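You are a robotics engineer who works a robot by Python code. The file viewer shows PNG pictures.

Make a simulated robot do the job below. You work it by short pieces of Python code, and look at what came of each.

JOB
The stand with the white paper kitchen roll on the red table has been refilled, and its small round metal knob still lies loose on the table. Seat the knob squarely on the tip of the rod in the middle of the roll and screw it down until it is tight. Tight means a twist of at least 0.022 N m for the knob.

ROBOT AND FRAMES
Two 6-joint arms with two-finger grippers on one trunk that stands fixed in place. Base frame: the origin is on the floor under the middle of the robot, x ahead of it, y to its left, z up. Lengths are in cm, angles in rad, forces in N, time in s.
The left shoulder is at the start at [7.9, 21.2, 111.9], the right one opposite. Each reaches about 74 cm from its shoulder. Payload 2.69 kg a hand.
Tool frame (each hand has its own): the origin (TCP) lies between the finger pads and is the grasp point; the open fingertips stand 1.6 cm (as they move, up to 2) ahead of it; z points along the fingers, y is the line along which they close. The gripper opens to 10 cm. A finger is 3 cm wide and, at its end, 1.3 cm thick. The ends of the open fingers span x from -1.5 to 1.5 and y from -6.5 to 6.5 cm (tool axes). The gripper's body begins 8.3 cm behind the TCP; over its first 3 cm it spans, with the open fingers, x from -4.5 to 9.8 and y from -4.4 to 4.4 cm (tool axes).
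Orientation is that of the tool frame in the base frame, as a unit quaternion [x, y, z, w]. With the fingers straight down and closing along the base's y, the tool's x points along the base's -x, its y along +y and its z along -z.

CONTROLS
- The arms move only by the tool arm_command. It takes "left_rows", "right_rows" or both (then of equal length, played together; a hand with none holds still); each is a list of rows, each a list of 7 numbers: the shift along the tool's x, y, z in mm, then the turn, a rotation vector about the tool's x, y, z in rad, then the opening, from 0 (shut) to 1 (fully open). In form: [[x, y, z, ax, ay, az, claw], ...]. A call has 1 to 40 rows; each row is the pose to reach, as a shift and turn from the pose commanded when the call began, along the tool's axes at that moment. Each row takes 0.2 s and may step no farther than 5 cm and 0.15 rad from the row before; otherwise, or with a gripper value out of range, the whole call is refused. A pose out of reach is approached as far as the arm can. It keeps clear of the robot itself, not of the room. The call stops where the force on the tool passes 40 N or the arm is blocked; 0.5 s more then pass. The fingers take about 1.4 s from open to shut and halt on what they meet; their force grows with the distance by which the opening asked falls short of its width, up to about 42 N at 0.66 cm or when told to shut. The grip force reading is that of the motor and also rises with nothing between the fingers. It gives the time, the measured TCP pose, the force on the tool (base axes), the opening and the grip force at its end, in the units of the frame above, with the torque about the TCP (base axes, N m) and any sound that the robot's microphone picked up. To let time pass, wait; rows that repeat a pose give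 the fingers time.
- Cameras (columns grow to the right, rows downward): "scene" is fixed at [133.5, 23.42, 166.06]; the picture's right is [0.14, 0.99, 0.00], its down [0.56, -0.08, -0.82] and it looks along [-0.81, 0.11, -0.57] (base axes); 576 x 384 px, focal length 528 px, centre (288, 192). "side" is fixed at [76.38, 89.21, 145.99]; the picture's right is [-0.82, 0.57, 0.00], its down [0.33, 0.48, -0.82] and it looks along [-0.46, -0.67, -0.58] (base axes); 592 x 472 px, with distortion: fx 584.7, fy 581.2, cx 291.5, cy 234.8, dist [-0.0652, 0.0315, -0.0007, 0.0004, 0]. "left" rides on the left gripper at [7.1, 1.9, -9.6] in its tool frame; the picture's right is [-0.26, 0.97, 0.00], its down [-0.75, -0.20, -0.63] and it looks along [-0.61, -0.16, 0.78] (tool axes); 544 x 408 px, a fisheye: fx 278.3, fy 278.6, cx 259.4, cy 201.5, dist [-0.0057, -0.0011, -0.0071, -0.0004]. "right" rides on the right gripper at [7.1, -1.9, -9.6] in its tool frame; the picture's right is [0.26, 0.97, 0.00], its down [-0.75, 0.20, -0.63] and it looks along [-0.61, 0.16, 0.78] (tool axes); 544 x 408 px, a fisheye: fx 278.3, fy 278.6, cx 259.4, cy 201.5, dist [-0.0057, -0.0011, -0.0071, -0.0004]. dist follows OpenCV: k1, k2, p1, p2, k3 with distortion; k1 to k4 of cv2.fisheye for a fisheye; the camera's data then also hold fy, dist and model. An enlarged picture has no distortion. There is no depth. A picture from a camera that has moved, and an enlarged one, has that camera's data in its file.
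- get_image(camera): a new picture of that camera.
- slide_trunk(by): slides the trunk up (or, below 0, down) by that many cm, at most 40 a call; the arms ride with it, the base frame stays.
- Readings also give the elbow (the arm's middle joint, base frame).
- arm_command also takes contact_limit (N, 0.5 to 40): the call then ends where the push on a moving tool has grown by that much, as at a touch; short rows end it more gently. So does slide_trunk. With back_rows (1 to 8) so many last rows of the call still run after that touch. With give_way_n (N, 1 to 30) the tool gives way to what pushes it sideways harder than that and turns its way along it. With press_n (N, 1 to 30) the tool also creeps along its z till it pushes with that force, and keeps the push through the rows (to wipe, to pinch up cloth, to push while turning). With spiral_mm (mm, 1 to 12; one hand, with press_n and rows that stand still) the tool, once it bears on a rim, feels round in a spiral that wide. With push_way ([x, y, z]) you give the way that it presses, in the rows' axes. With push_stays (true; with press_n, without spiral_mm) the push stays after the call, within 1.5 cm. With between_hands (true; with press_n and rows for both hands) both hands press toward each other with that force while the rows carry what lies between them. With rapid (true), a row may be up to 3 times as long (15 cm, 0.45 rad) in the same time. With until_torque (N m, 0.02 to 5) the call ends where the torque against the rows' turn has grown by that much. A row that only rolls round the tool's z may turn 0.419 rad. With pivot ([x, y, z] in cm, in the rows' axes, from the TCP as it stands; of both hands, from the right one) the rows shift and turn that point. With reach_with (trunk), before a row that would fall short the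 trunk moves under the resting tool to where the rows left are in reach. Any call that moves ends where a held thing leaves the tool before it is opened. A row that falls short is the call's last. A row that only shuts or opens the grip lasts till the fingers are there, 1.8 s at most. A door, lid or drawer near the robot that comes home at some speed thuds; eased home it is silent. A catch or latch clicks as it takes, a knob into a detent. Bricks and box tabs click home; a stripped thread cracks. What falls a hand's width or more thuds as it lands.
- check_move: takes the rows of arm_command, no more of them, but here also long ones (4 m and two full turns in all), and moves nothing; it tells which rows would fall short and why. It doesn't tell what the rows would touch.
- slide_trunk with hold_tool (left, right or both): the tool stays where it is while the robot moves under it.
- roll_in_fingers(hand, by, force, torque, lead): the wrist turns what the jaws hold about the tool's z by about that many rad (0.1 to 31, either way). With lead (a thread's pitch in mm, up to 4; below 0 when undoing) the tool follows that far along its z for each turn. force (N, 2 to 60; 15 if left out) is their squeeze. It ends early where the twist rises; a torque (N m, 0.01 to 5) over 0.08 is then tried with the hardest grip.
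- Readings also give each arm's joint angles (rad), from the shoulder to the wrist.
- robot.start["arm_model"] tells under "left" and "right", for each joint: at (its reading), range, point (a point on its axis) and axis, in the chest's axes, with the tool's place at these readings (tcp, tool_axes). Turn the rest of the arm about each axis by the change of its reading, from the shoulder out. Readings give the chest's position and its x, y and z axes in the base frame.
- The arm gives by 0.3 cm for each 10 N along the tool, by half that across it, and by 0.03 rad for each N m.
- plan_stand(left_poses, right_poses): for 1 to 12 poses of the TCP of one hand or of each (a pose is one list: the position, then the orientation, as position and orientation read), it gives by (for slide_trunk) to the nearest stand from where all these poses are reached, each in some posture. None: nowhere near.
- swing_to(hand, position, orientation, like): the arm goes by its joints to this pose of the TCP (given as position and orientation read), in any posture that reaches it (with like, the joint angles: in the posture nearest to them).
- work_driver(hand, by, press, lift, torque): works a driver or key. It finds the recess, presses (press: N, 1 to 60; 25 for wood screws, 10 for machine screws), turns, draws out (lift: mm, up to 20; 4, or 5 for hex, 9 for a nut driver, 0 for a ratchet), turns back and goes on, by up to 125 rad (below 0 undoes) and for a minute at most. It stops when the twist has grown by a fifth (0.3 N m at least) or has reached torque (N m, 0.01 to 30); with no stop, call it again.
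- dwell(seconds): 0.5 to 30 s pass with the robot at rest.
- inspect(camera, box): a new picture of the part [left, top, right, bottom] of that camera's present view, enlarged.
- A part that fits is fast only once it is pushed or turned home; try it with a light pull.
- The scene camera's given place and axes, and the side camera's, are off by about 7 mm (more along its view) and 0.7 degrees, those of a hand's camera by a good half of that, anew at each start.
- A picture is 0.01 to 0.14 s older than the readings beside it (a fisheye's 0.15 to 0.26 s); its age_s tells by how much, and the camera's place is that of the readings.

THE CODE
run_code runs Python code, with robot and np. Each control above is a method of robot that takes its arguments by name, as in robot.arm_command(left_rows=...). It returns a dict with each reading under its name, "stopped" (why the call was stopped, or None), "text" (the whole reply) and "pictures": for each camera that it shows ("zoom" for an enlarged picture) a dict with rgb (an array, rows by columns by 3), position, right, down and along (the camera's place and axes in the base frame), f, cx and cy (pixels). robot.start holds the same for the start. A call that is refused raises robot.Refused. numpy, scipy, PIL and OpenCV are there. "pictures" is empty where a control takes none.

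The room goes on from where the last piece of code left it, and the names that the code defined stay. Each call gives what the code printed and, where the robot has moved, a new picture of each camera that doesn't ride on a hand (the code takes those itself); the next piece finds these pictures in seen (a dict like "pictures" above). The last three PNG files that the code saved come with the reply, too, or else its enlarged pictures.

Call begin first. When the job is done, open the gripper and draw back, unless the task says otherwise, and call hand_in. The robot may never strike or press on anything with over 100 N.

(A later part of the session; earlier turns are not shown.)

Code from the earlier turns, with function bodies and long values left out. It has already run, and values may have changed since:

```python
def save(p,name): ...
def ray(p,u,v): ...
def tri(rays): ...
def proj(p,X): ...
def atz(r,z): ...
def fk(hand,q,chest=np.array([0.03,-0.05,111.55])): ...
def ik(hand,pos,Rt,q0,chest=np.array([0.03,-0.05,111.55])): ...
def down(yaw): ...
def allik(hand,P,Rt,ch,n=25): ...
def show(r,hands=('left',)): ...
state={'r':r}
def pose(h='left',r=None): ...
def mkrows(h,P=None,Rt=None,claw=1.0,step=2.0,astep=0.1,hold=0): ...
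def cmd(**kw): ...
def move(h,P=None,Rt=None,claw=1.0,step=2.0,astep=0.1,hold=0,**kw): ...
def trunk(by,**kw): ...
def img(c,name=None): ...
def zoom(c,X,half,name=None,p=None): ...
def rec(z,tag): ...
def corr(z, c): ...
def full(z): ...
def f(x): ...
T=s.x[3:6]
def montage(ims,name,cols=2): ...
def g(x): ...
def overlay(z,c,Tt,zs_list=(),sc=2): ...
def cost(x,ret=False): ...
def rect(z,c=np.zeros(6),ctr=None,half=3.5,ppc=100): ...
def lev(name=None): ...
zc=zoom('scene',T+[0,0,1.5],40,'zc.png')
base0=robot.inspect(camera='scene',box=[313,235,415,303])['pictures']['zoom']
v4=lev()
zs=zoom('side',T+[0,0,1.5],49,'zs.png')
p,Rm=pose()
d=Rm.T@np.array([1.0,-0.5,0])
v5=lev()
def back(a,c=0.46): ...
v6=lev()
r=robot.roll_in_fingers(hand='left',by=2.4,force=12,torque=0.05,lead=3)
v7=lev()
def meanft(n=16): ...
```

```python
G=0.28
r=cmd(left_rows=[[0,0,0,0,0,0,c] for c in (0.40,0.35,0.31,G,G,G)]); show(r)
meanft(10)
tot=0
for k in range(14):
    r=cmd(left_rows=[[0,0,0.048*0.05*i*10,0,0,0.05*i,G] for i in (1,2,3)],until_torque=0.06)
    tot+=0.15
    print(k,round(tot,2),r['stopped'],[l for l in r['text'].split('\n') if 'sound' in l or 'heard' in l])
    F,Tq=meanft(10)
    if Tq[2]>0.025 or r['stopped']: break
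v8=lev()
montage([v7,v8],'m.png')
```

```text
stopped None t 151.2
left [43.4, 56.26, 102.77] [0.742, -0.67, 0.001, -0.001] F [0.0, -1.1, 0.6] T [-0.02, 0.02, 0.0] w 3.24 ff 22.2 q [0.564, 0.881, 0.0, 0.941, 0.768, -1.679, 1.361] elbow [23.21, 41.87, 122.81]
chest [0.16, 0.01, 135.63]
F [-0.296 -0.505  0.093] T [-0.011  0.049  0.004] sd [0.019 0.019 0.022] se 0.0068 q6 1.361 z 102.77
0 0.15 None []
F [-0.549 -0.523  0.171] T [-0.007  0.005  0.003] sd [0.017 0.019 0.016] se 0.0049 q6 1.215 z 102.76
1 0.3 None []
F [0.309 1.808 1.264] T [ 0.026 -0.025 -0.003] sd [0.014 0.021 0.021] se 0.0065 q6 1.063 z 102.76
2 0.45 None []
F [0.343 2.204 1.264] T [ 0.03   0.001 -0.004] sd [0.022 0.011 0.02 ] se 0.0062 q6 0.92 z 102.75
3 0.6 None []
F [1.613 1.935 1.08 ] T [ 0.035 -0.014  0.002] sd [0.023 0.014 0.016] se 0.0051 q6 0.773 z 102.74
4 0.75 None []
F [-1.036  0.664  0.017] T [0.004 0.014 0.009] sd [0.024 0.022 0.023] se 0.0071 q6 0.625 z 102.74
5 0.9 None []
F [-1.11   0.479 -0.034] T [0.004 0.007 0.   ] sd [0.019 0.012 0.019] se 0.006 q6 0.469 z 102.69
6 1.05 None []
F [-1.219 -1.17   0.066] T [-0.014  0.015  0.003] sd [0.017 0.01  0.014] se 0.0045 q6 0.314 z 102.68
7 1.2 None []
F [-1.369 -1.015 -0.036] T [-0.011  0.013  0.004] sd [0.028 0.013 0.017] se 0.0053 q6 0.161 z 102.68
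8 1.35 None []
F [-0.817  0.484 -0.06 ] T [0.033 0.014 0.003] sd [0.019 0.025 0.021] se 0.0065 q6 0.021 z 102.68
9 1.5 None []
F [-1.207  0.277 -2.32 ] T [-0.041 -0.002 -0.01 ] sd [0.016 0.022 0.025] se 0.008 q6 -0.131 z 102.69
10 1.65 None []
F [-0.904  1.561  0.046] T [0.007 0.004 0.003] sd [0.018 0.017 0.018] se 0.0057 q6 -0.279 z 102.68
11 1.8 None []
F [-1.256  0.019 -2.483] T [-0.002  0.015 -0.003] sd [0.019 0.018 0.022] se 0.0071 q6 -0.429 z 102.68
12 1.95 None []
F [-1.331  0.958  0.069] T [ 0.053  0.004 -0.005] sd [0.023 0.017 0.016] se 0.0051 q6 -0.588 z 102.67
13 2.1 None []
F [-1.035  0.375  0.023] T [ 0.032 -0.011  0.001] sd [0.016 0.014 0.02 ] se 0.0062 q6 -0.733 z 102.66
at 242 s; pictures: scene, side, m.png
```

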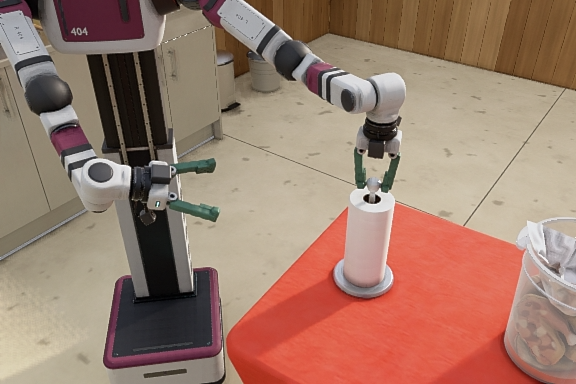

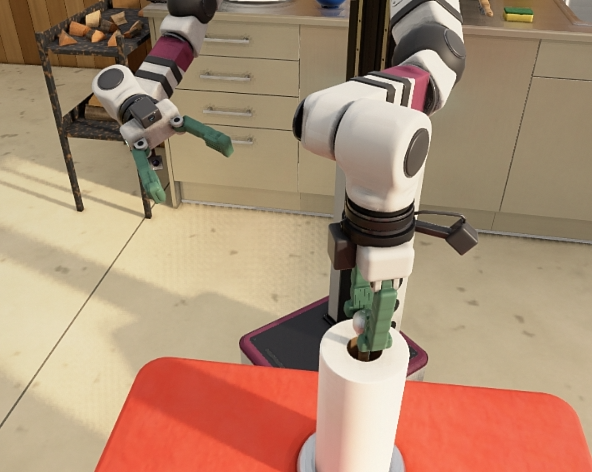

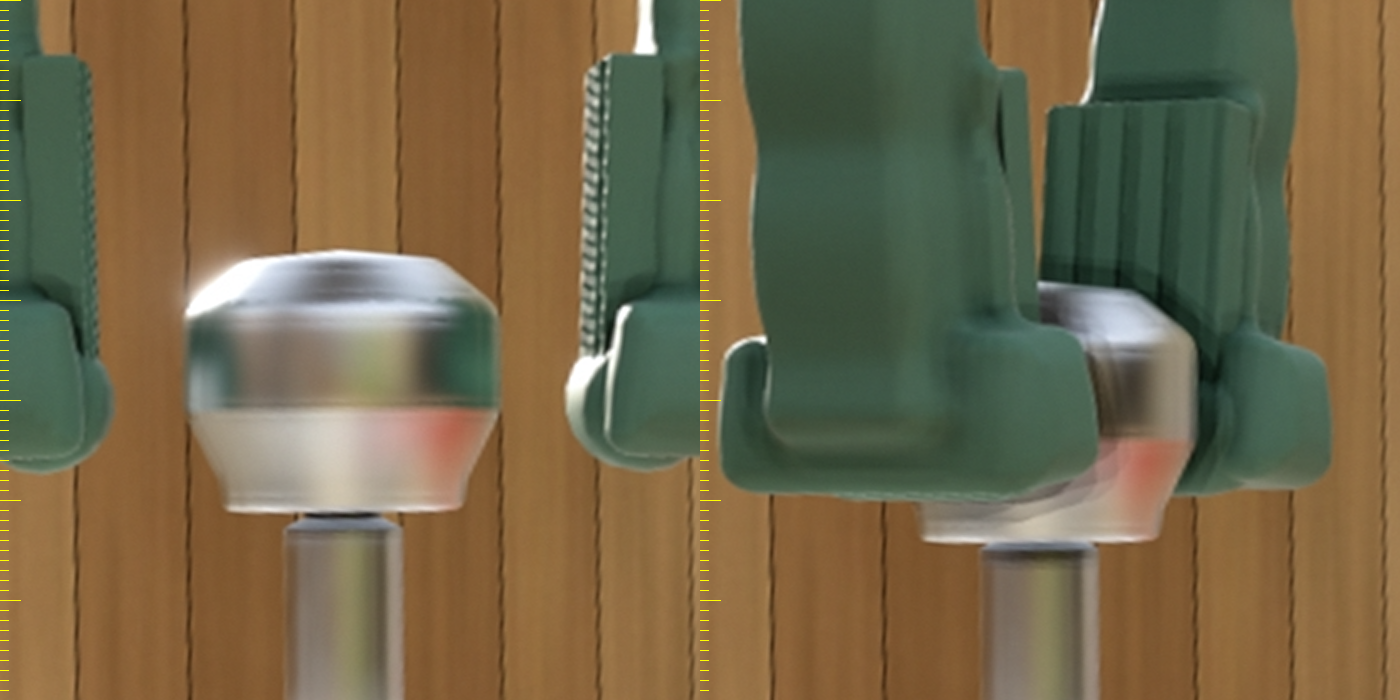

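```python
for k in range(7):
    r=cmd(left_rows=[[0,0,0.024*i,0,0,0.05*i,G] for i in (1,2,3)],until_torque=0.06)
    tot+=0.15
    print(k,round(tot,2),r['stopped'],[l for l in r['text'].split('\n') if 'sound' in l or 'heard' in l])
    F,Tq=meanft(8)
    if Tq[2]>0.02 or r['stopped']: break
v9=lev()
montage([v8,v9],'m.png')
```

```text
0 2.25 None []
F [-0.885  0.205  0.193] T [ 0.036 -0.022 -0.012] sd [0.026 0.019 0.018] se 0.0063 q6 -0.888 z 102.65
1 2.4 None []
F [-0.91   0.388 -0.052] T [ 0.019 -0.009 -0.019] sd [0.023 0.02  0.024] se 0.0086 q6 -1.03 z 102.65
2 2.55 None []
F [-0.834  1.151 -0.136] T [ 0.02  -0.016  0.011] sd [0.021 0.022 0.008] se 0.0028 q6 -1.182 z 102.65
3 2.7 None []
F [-0.263  1.945  0.064] T [0.036 0.005 0.004] sd [0.03  0.009 0.01 ] se 0.0035 q6 -1.333 z 102.64
4 2.85 stopped in row 3 (left hand): the torque grew by the amount asked; the commanded pose is now the measured one []
F [0.161 1.419 0.021] T [ 0.006  0.003 -0.03 ] sd [0.018 0.014 0.027] se 0.0095 q6 -1.401 z 102.62
at 268 s; pictures: scene, side, m.png
```

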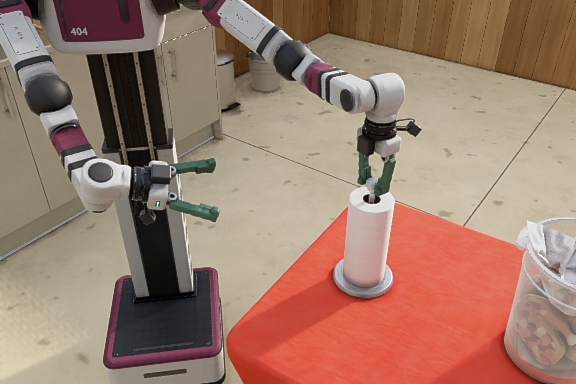

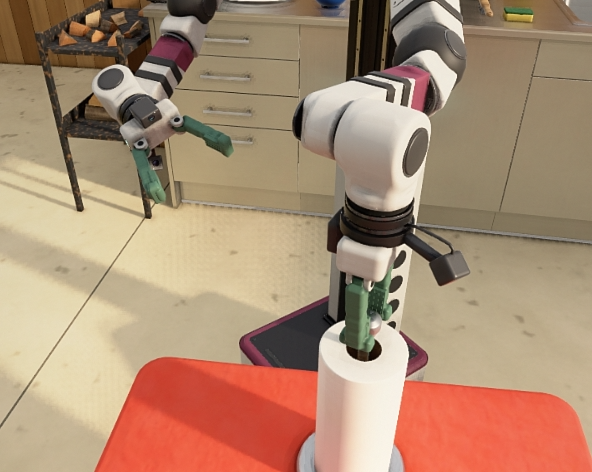

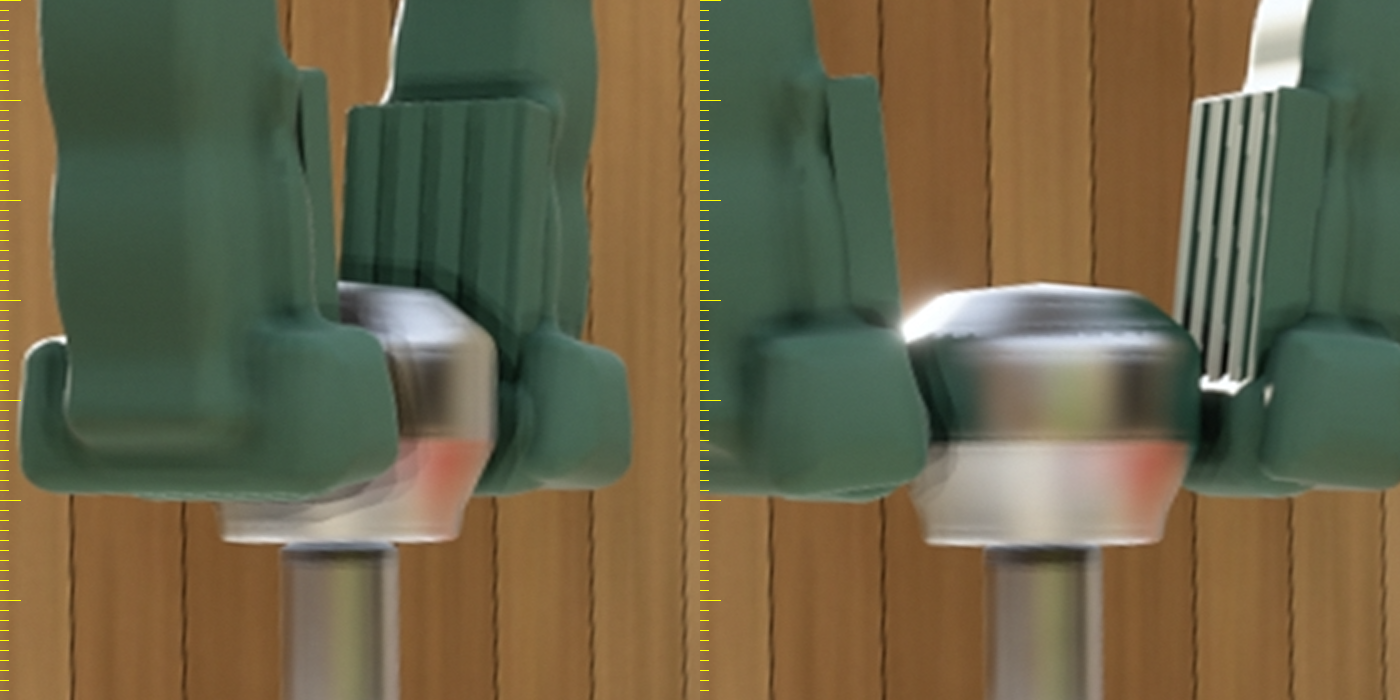

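```python
F,Tq=meanft(24)
b1=robot.inspect(camera='scene',box=[313,235,415,303])['pictures']['zoom']
zs2=zoom('side',T+[0,0,1.5],49); zc2=zoom('scene',T+[0,0,1.5],40)
montage([base0['rgb'],b1['rgb'],zs['rgb'],zs2['rgb'],zc['rgb'],zc2['rgb']],'m.png')
```

```text
F [0.171 1.156 0.043] T [ 0.013  0.004 -0.03 ] sd [0.023 0.022 0.023] se 0.0046 q6 -1.401 z 102.62
at 280 s; pictures: scene, side, m.png
```

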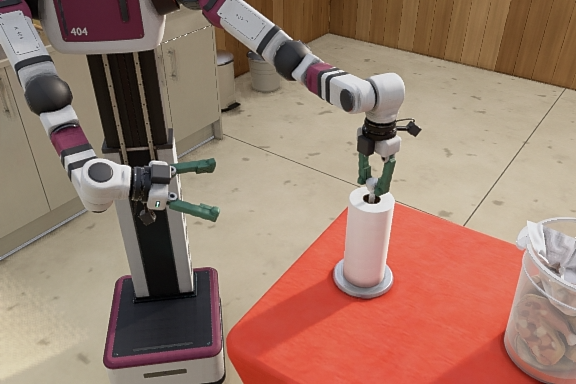

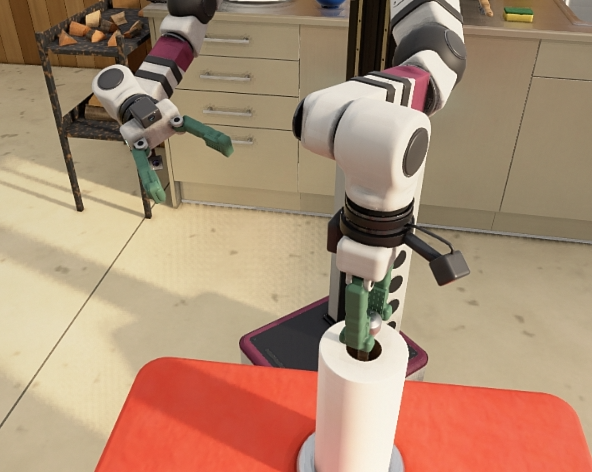

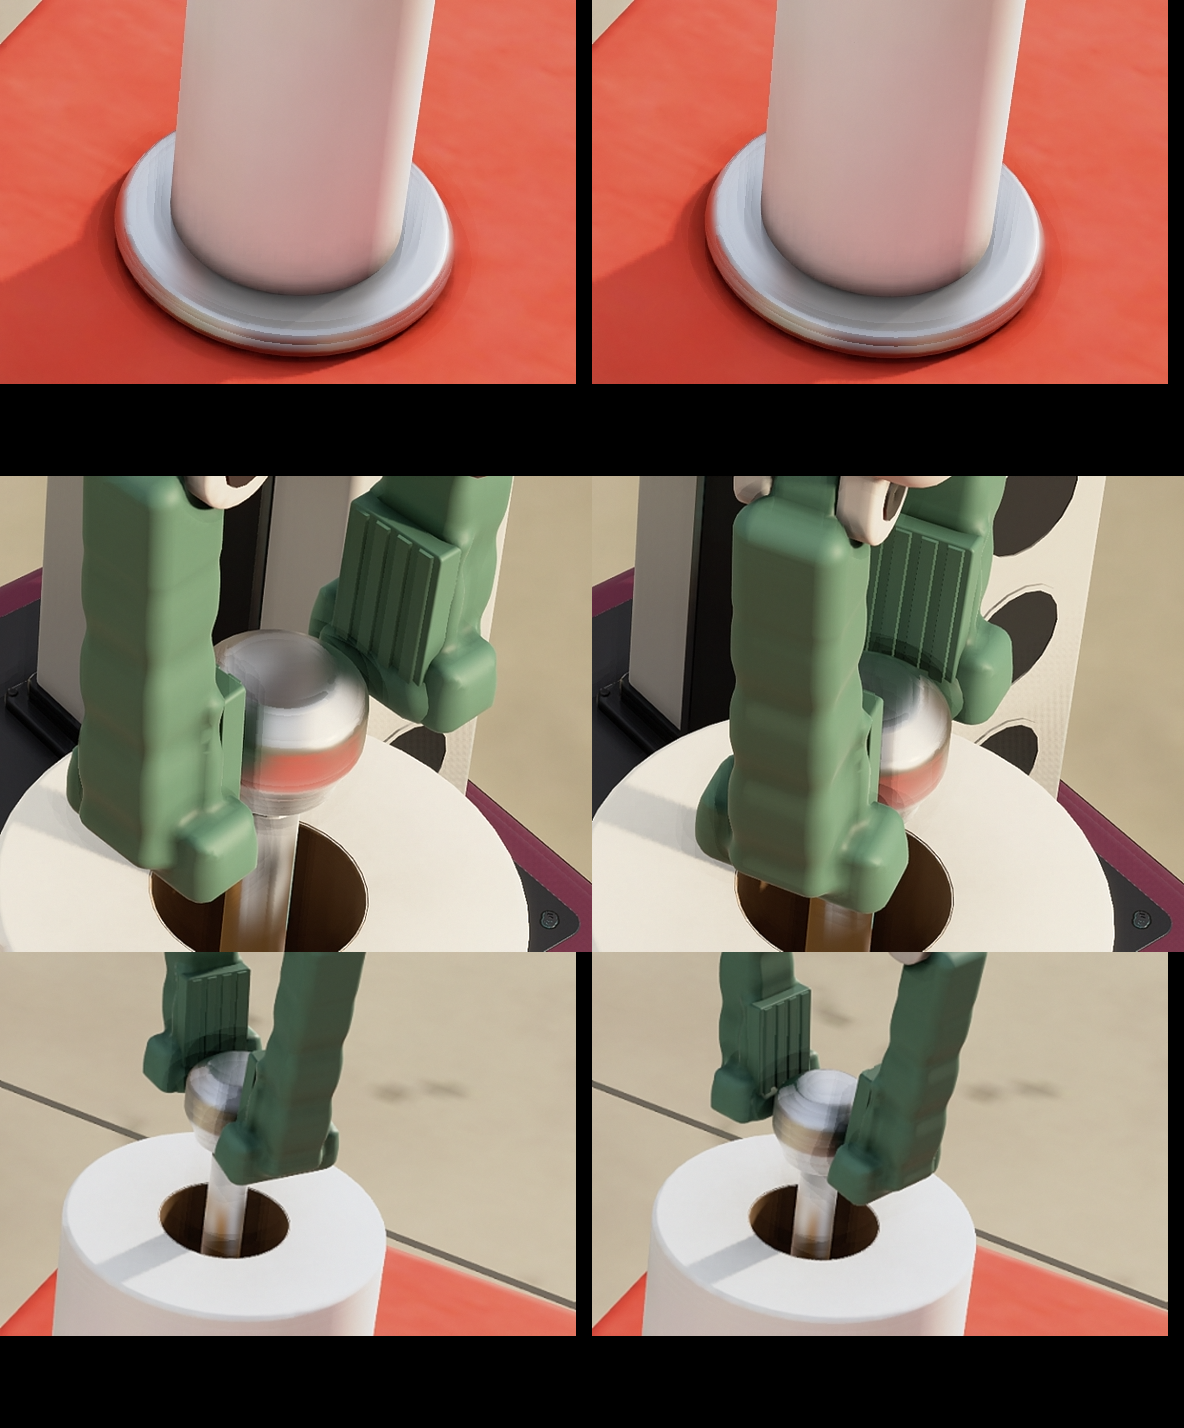

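```python
for k in range(8):
    r=cmd(left_rows=[[0,0,0,0,0,0.006*i,G] for i in (1,2)])
    print(k,r['stopped'],r['left_ft_torque'],[l for l in r['text'].split('\n') if 'sound' in l or 'heard' in l])
    F,Tq=meanft(12)
    if Tq[2]>0.042 or r['stopped']: break
```

```text
0 None [0.02, 0.04, 0.06] []
F [0.696 1.958 1.264] T [ 0.028 -0.007  0.015] sd [0.016 0.021 0.017] se 0.0049 q6 -1.41 z 102.62
1 None [0.01, -0.01, 0.03] []
F [1.11  2.979 1.466] T [ 0.045 -0.016  0.006] sd [0.024 0.016 0.014] se 0.0042 q6 -1.414 z 102.6
2 None [0.02, 0.0, 0.04] []
F [0.729 2.286 1.529] T [0.023 0.017 0.033] sd [0.015 0.025 0.018] se 0.0053 q6 -1.429 z 102.59
3 None [0.04, 0.01, 0.14] []
F [0.613 1.928 1.411] T [0.017 0.012 0.113] sd [0.009 0.022 0.014] se 0.0041 q6 -1.442 z 102.59
at 307 s; pictures: scene, side
```

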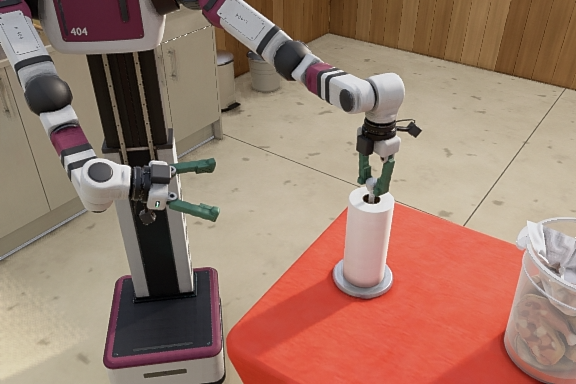

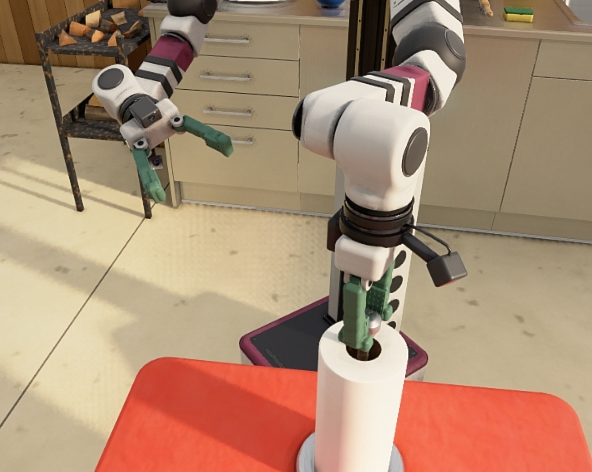

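```python
print(state['r']['text'][-300:])
r=cmd(left_rows=[[0,0,0,0,0,0,c] for c in (0.34,0.42,0.55,0.7,0.7)]); print(r['text'][-260:]); show(r)
r=cmd(left_rows=[[0,0,-z,0,0,0,0.7] for z in (5,15,30,45,60,75,90)]+[[0,0,-90,0,0,0,1.0]]); show(r)
v10=lev('v.png')
zs3=zoom('side',T+[0,0,0],60); zc3=zoom('scene',T+[0,0,0],45); zl3=zoom('left',T,50)
b2=robot.inspect(camera='scene',box=[313,235,415,303])['pictures']['zoom']
montage([zs3['rgb'],zc3['rgb'],zl3['rgb'],b2['rgb']],'m.png')
```

```text
p_width: 10.01
right_finger_force: 0.1
right_joint angles: [0.937, -0.281, 0.0, 0.183, -1.691, 1.108, 1.48]
right_elbow: [29.45, -9.58, 120.3]
trunk travel left (down, up): [-91.5, 2.5]
chest position: [0.03, 0.03, 135.62]
chest axes: [[1.0, 0.0, -0.0002], [0.0, 1.0, -0.0005], [0.0002, 0.0005, 1.0]]
_elbow: [29.39, -9.52, 120.24]
left joints allow a turn about the tool's z of: [1.571, -4.363]
trunk travel left (down, up): [-91.5, 2.5]
chest position: [0.03, -0.01, 135.62]
chest axes: [[1.0, 0.0001, -0.0002], [-0.0001, 1.0, -0.0002], [0.0002, 0.0002, 1.0]]
stopped None t 309.7
left [43.53, 56.04, 102.71] [0.541, 0.841, 0.0, -0.001] F [-0.1, 0.2, 0.1] T [0.01, -0.02, 0.0] w 7.06 ff 0.1 q [0.564, 0.874, 0.0, 0.944, 0.763, -1.681, -1.45] elbow [23.26, 41.97, 122.64]
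chest [0.03, -0.01, 135.62]
stopped None t 312.0
left [43.49, 56.01, 111.56] [0.541, 0.841, 0.001, -0.001] F [-0.1, -0.1, 0.5] T [-0.03, 0.01, 0.0] w 10.0 ff 0.1 q [0.597, 1.018, 0.0, 1.157, 0.902, -1.906, -1.33] elbow [22.23, 43.91, 125.88]
chest [0.03, 0.0, 135.62]
at 312 s; pictures: scene, side, v.png, m.png
```

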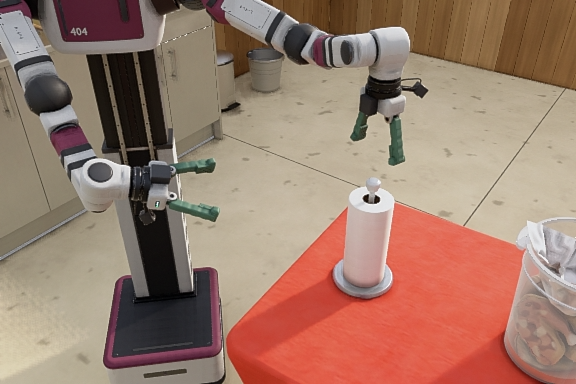

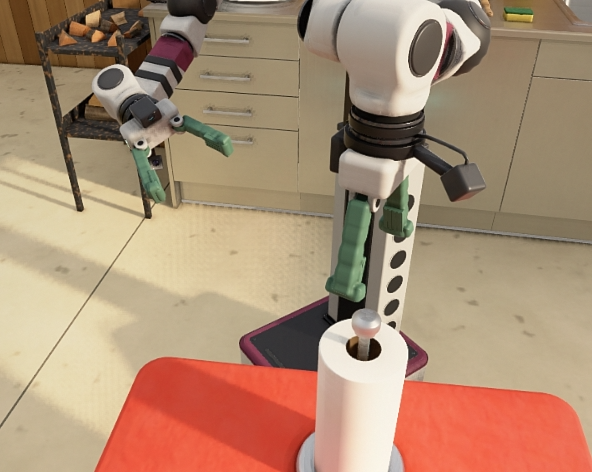

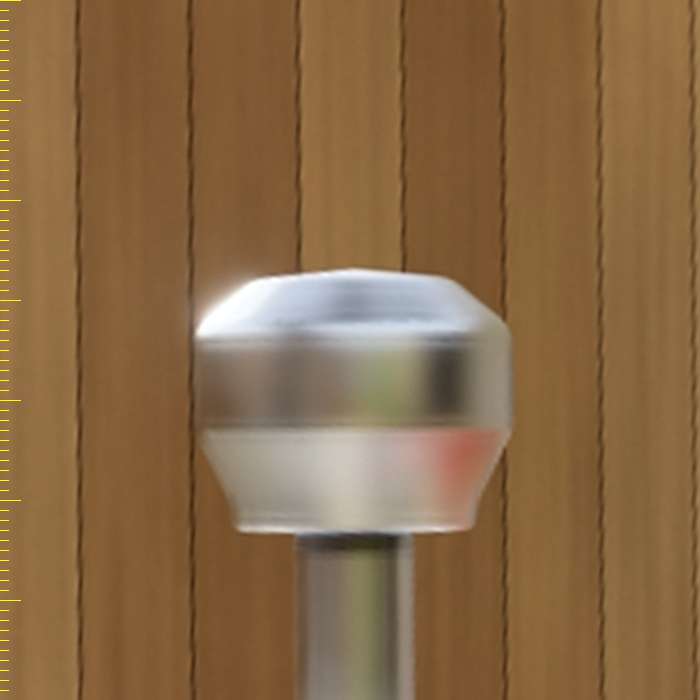

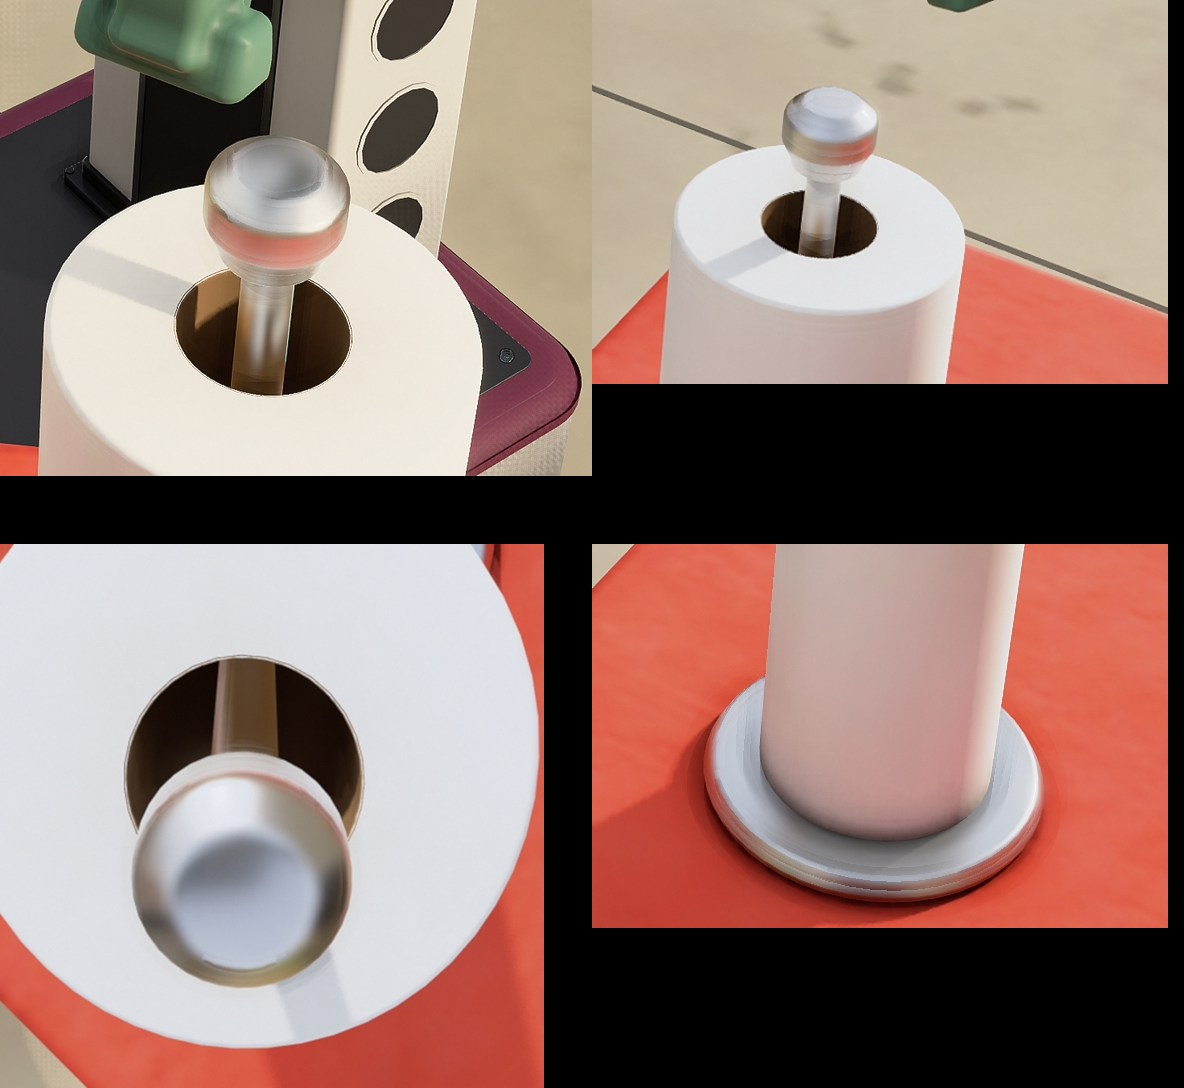

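```python
trunk(2)
rows=mkrows('left',[55,42,114],None,1.0,hold=1)
print(robot.check_move(left_rows=rows)['text'])
r=cmd(left_rows=rows,contact_limit=8); show(r,('left','right'))
r=robot.dwell(seconds=2)
zs3=zoom('side',T+[0,0,0],60,'zs.png')
```

```text
stopped None t 313.0
left [43.44, 56.04, 113.39] [0.541, 0.841, 0.001, -0.001] F [0.8, 0.5, 0.0] T [-0.02, 0.03, 0.02] w 10.0 ff 0.1 q [0.593, 1.019, 0.0, 1.162, 0.906, -1.908, -1.326] elbow [22.4, 44.16, 127.67]
chest [0.05, 0.07, 137.55]
every row is in reach
stopped None t 320.7
left [55.09, 41.95, 114.16] [0.541, 0.841, 0.001, -0.001] F [0.9, 0.5, 0.3] T [-0.03, 0.03, 0.0] w 10.0 ff 0.1 q [0.974, 0.602, 0.0, 0.913, 0.494, -1.944, -1.227] elbow [32.84, 32.9, 128.15]
right [46.72, 21.14, 108.18] [-0.486, 0.625, 0.519, 0.323] F [-1.0, 0.2, 0.1] T [-0.03, 0.01, 0.02] w 10.01 ff 0.0 q [0.934, -0.279, 0.0, 0.192, -1.695, 1.108, 1.487] elbow [29.47, -9.63, 122.24]
chest [0.05, 0.04, 137.55]
at 323 s; pictures: scene, side, zs.png
```

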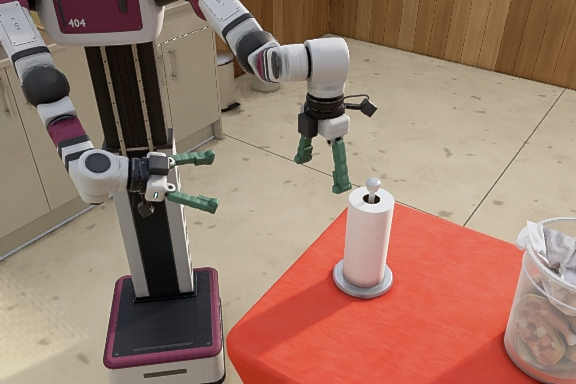

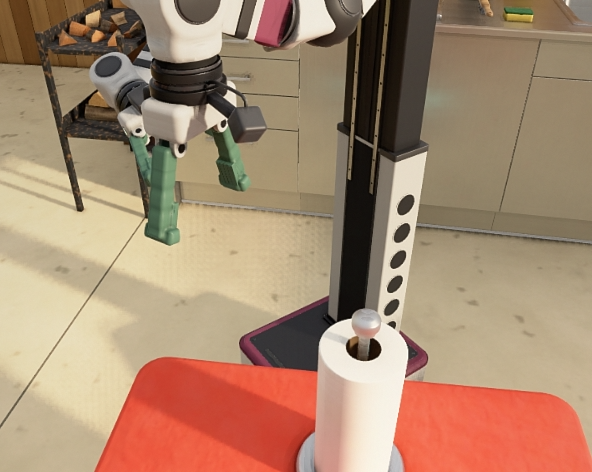

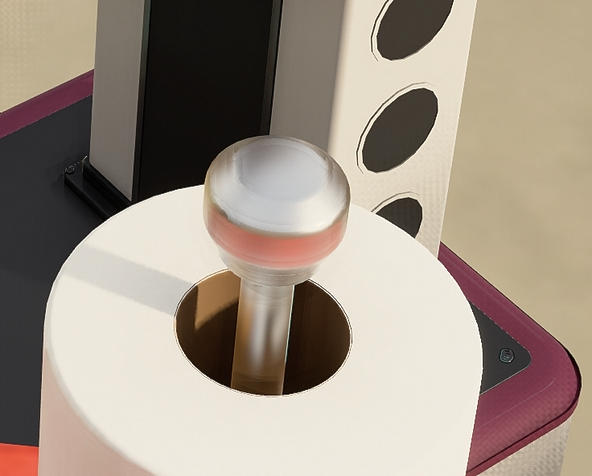

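Request:
hand_in()

```text
Handed in.
```

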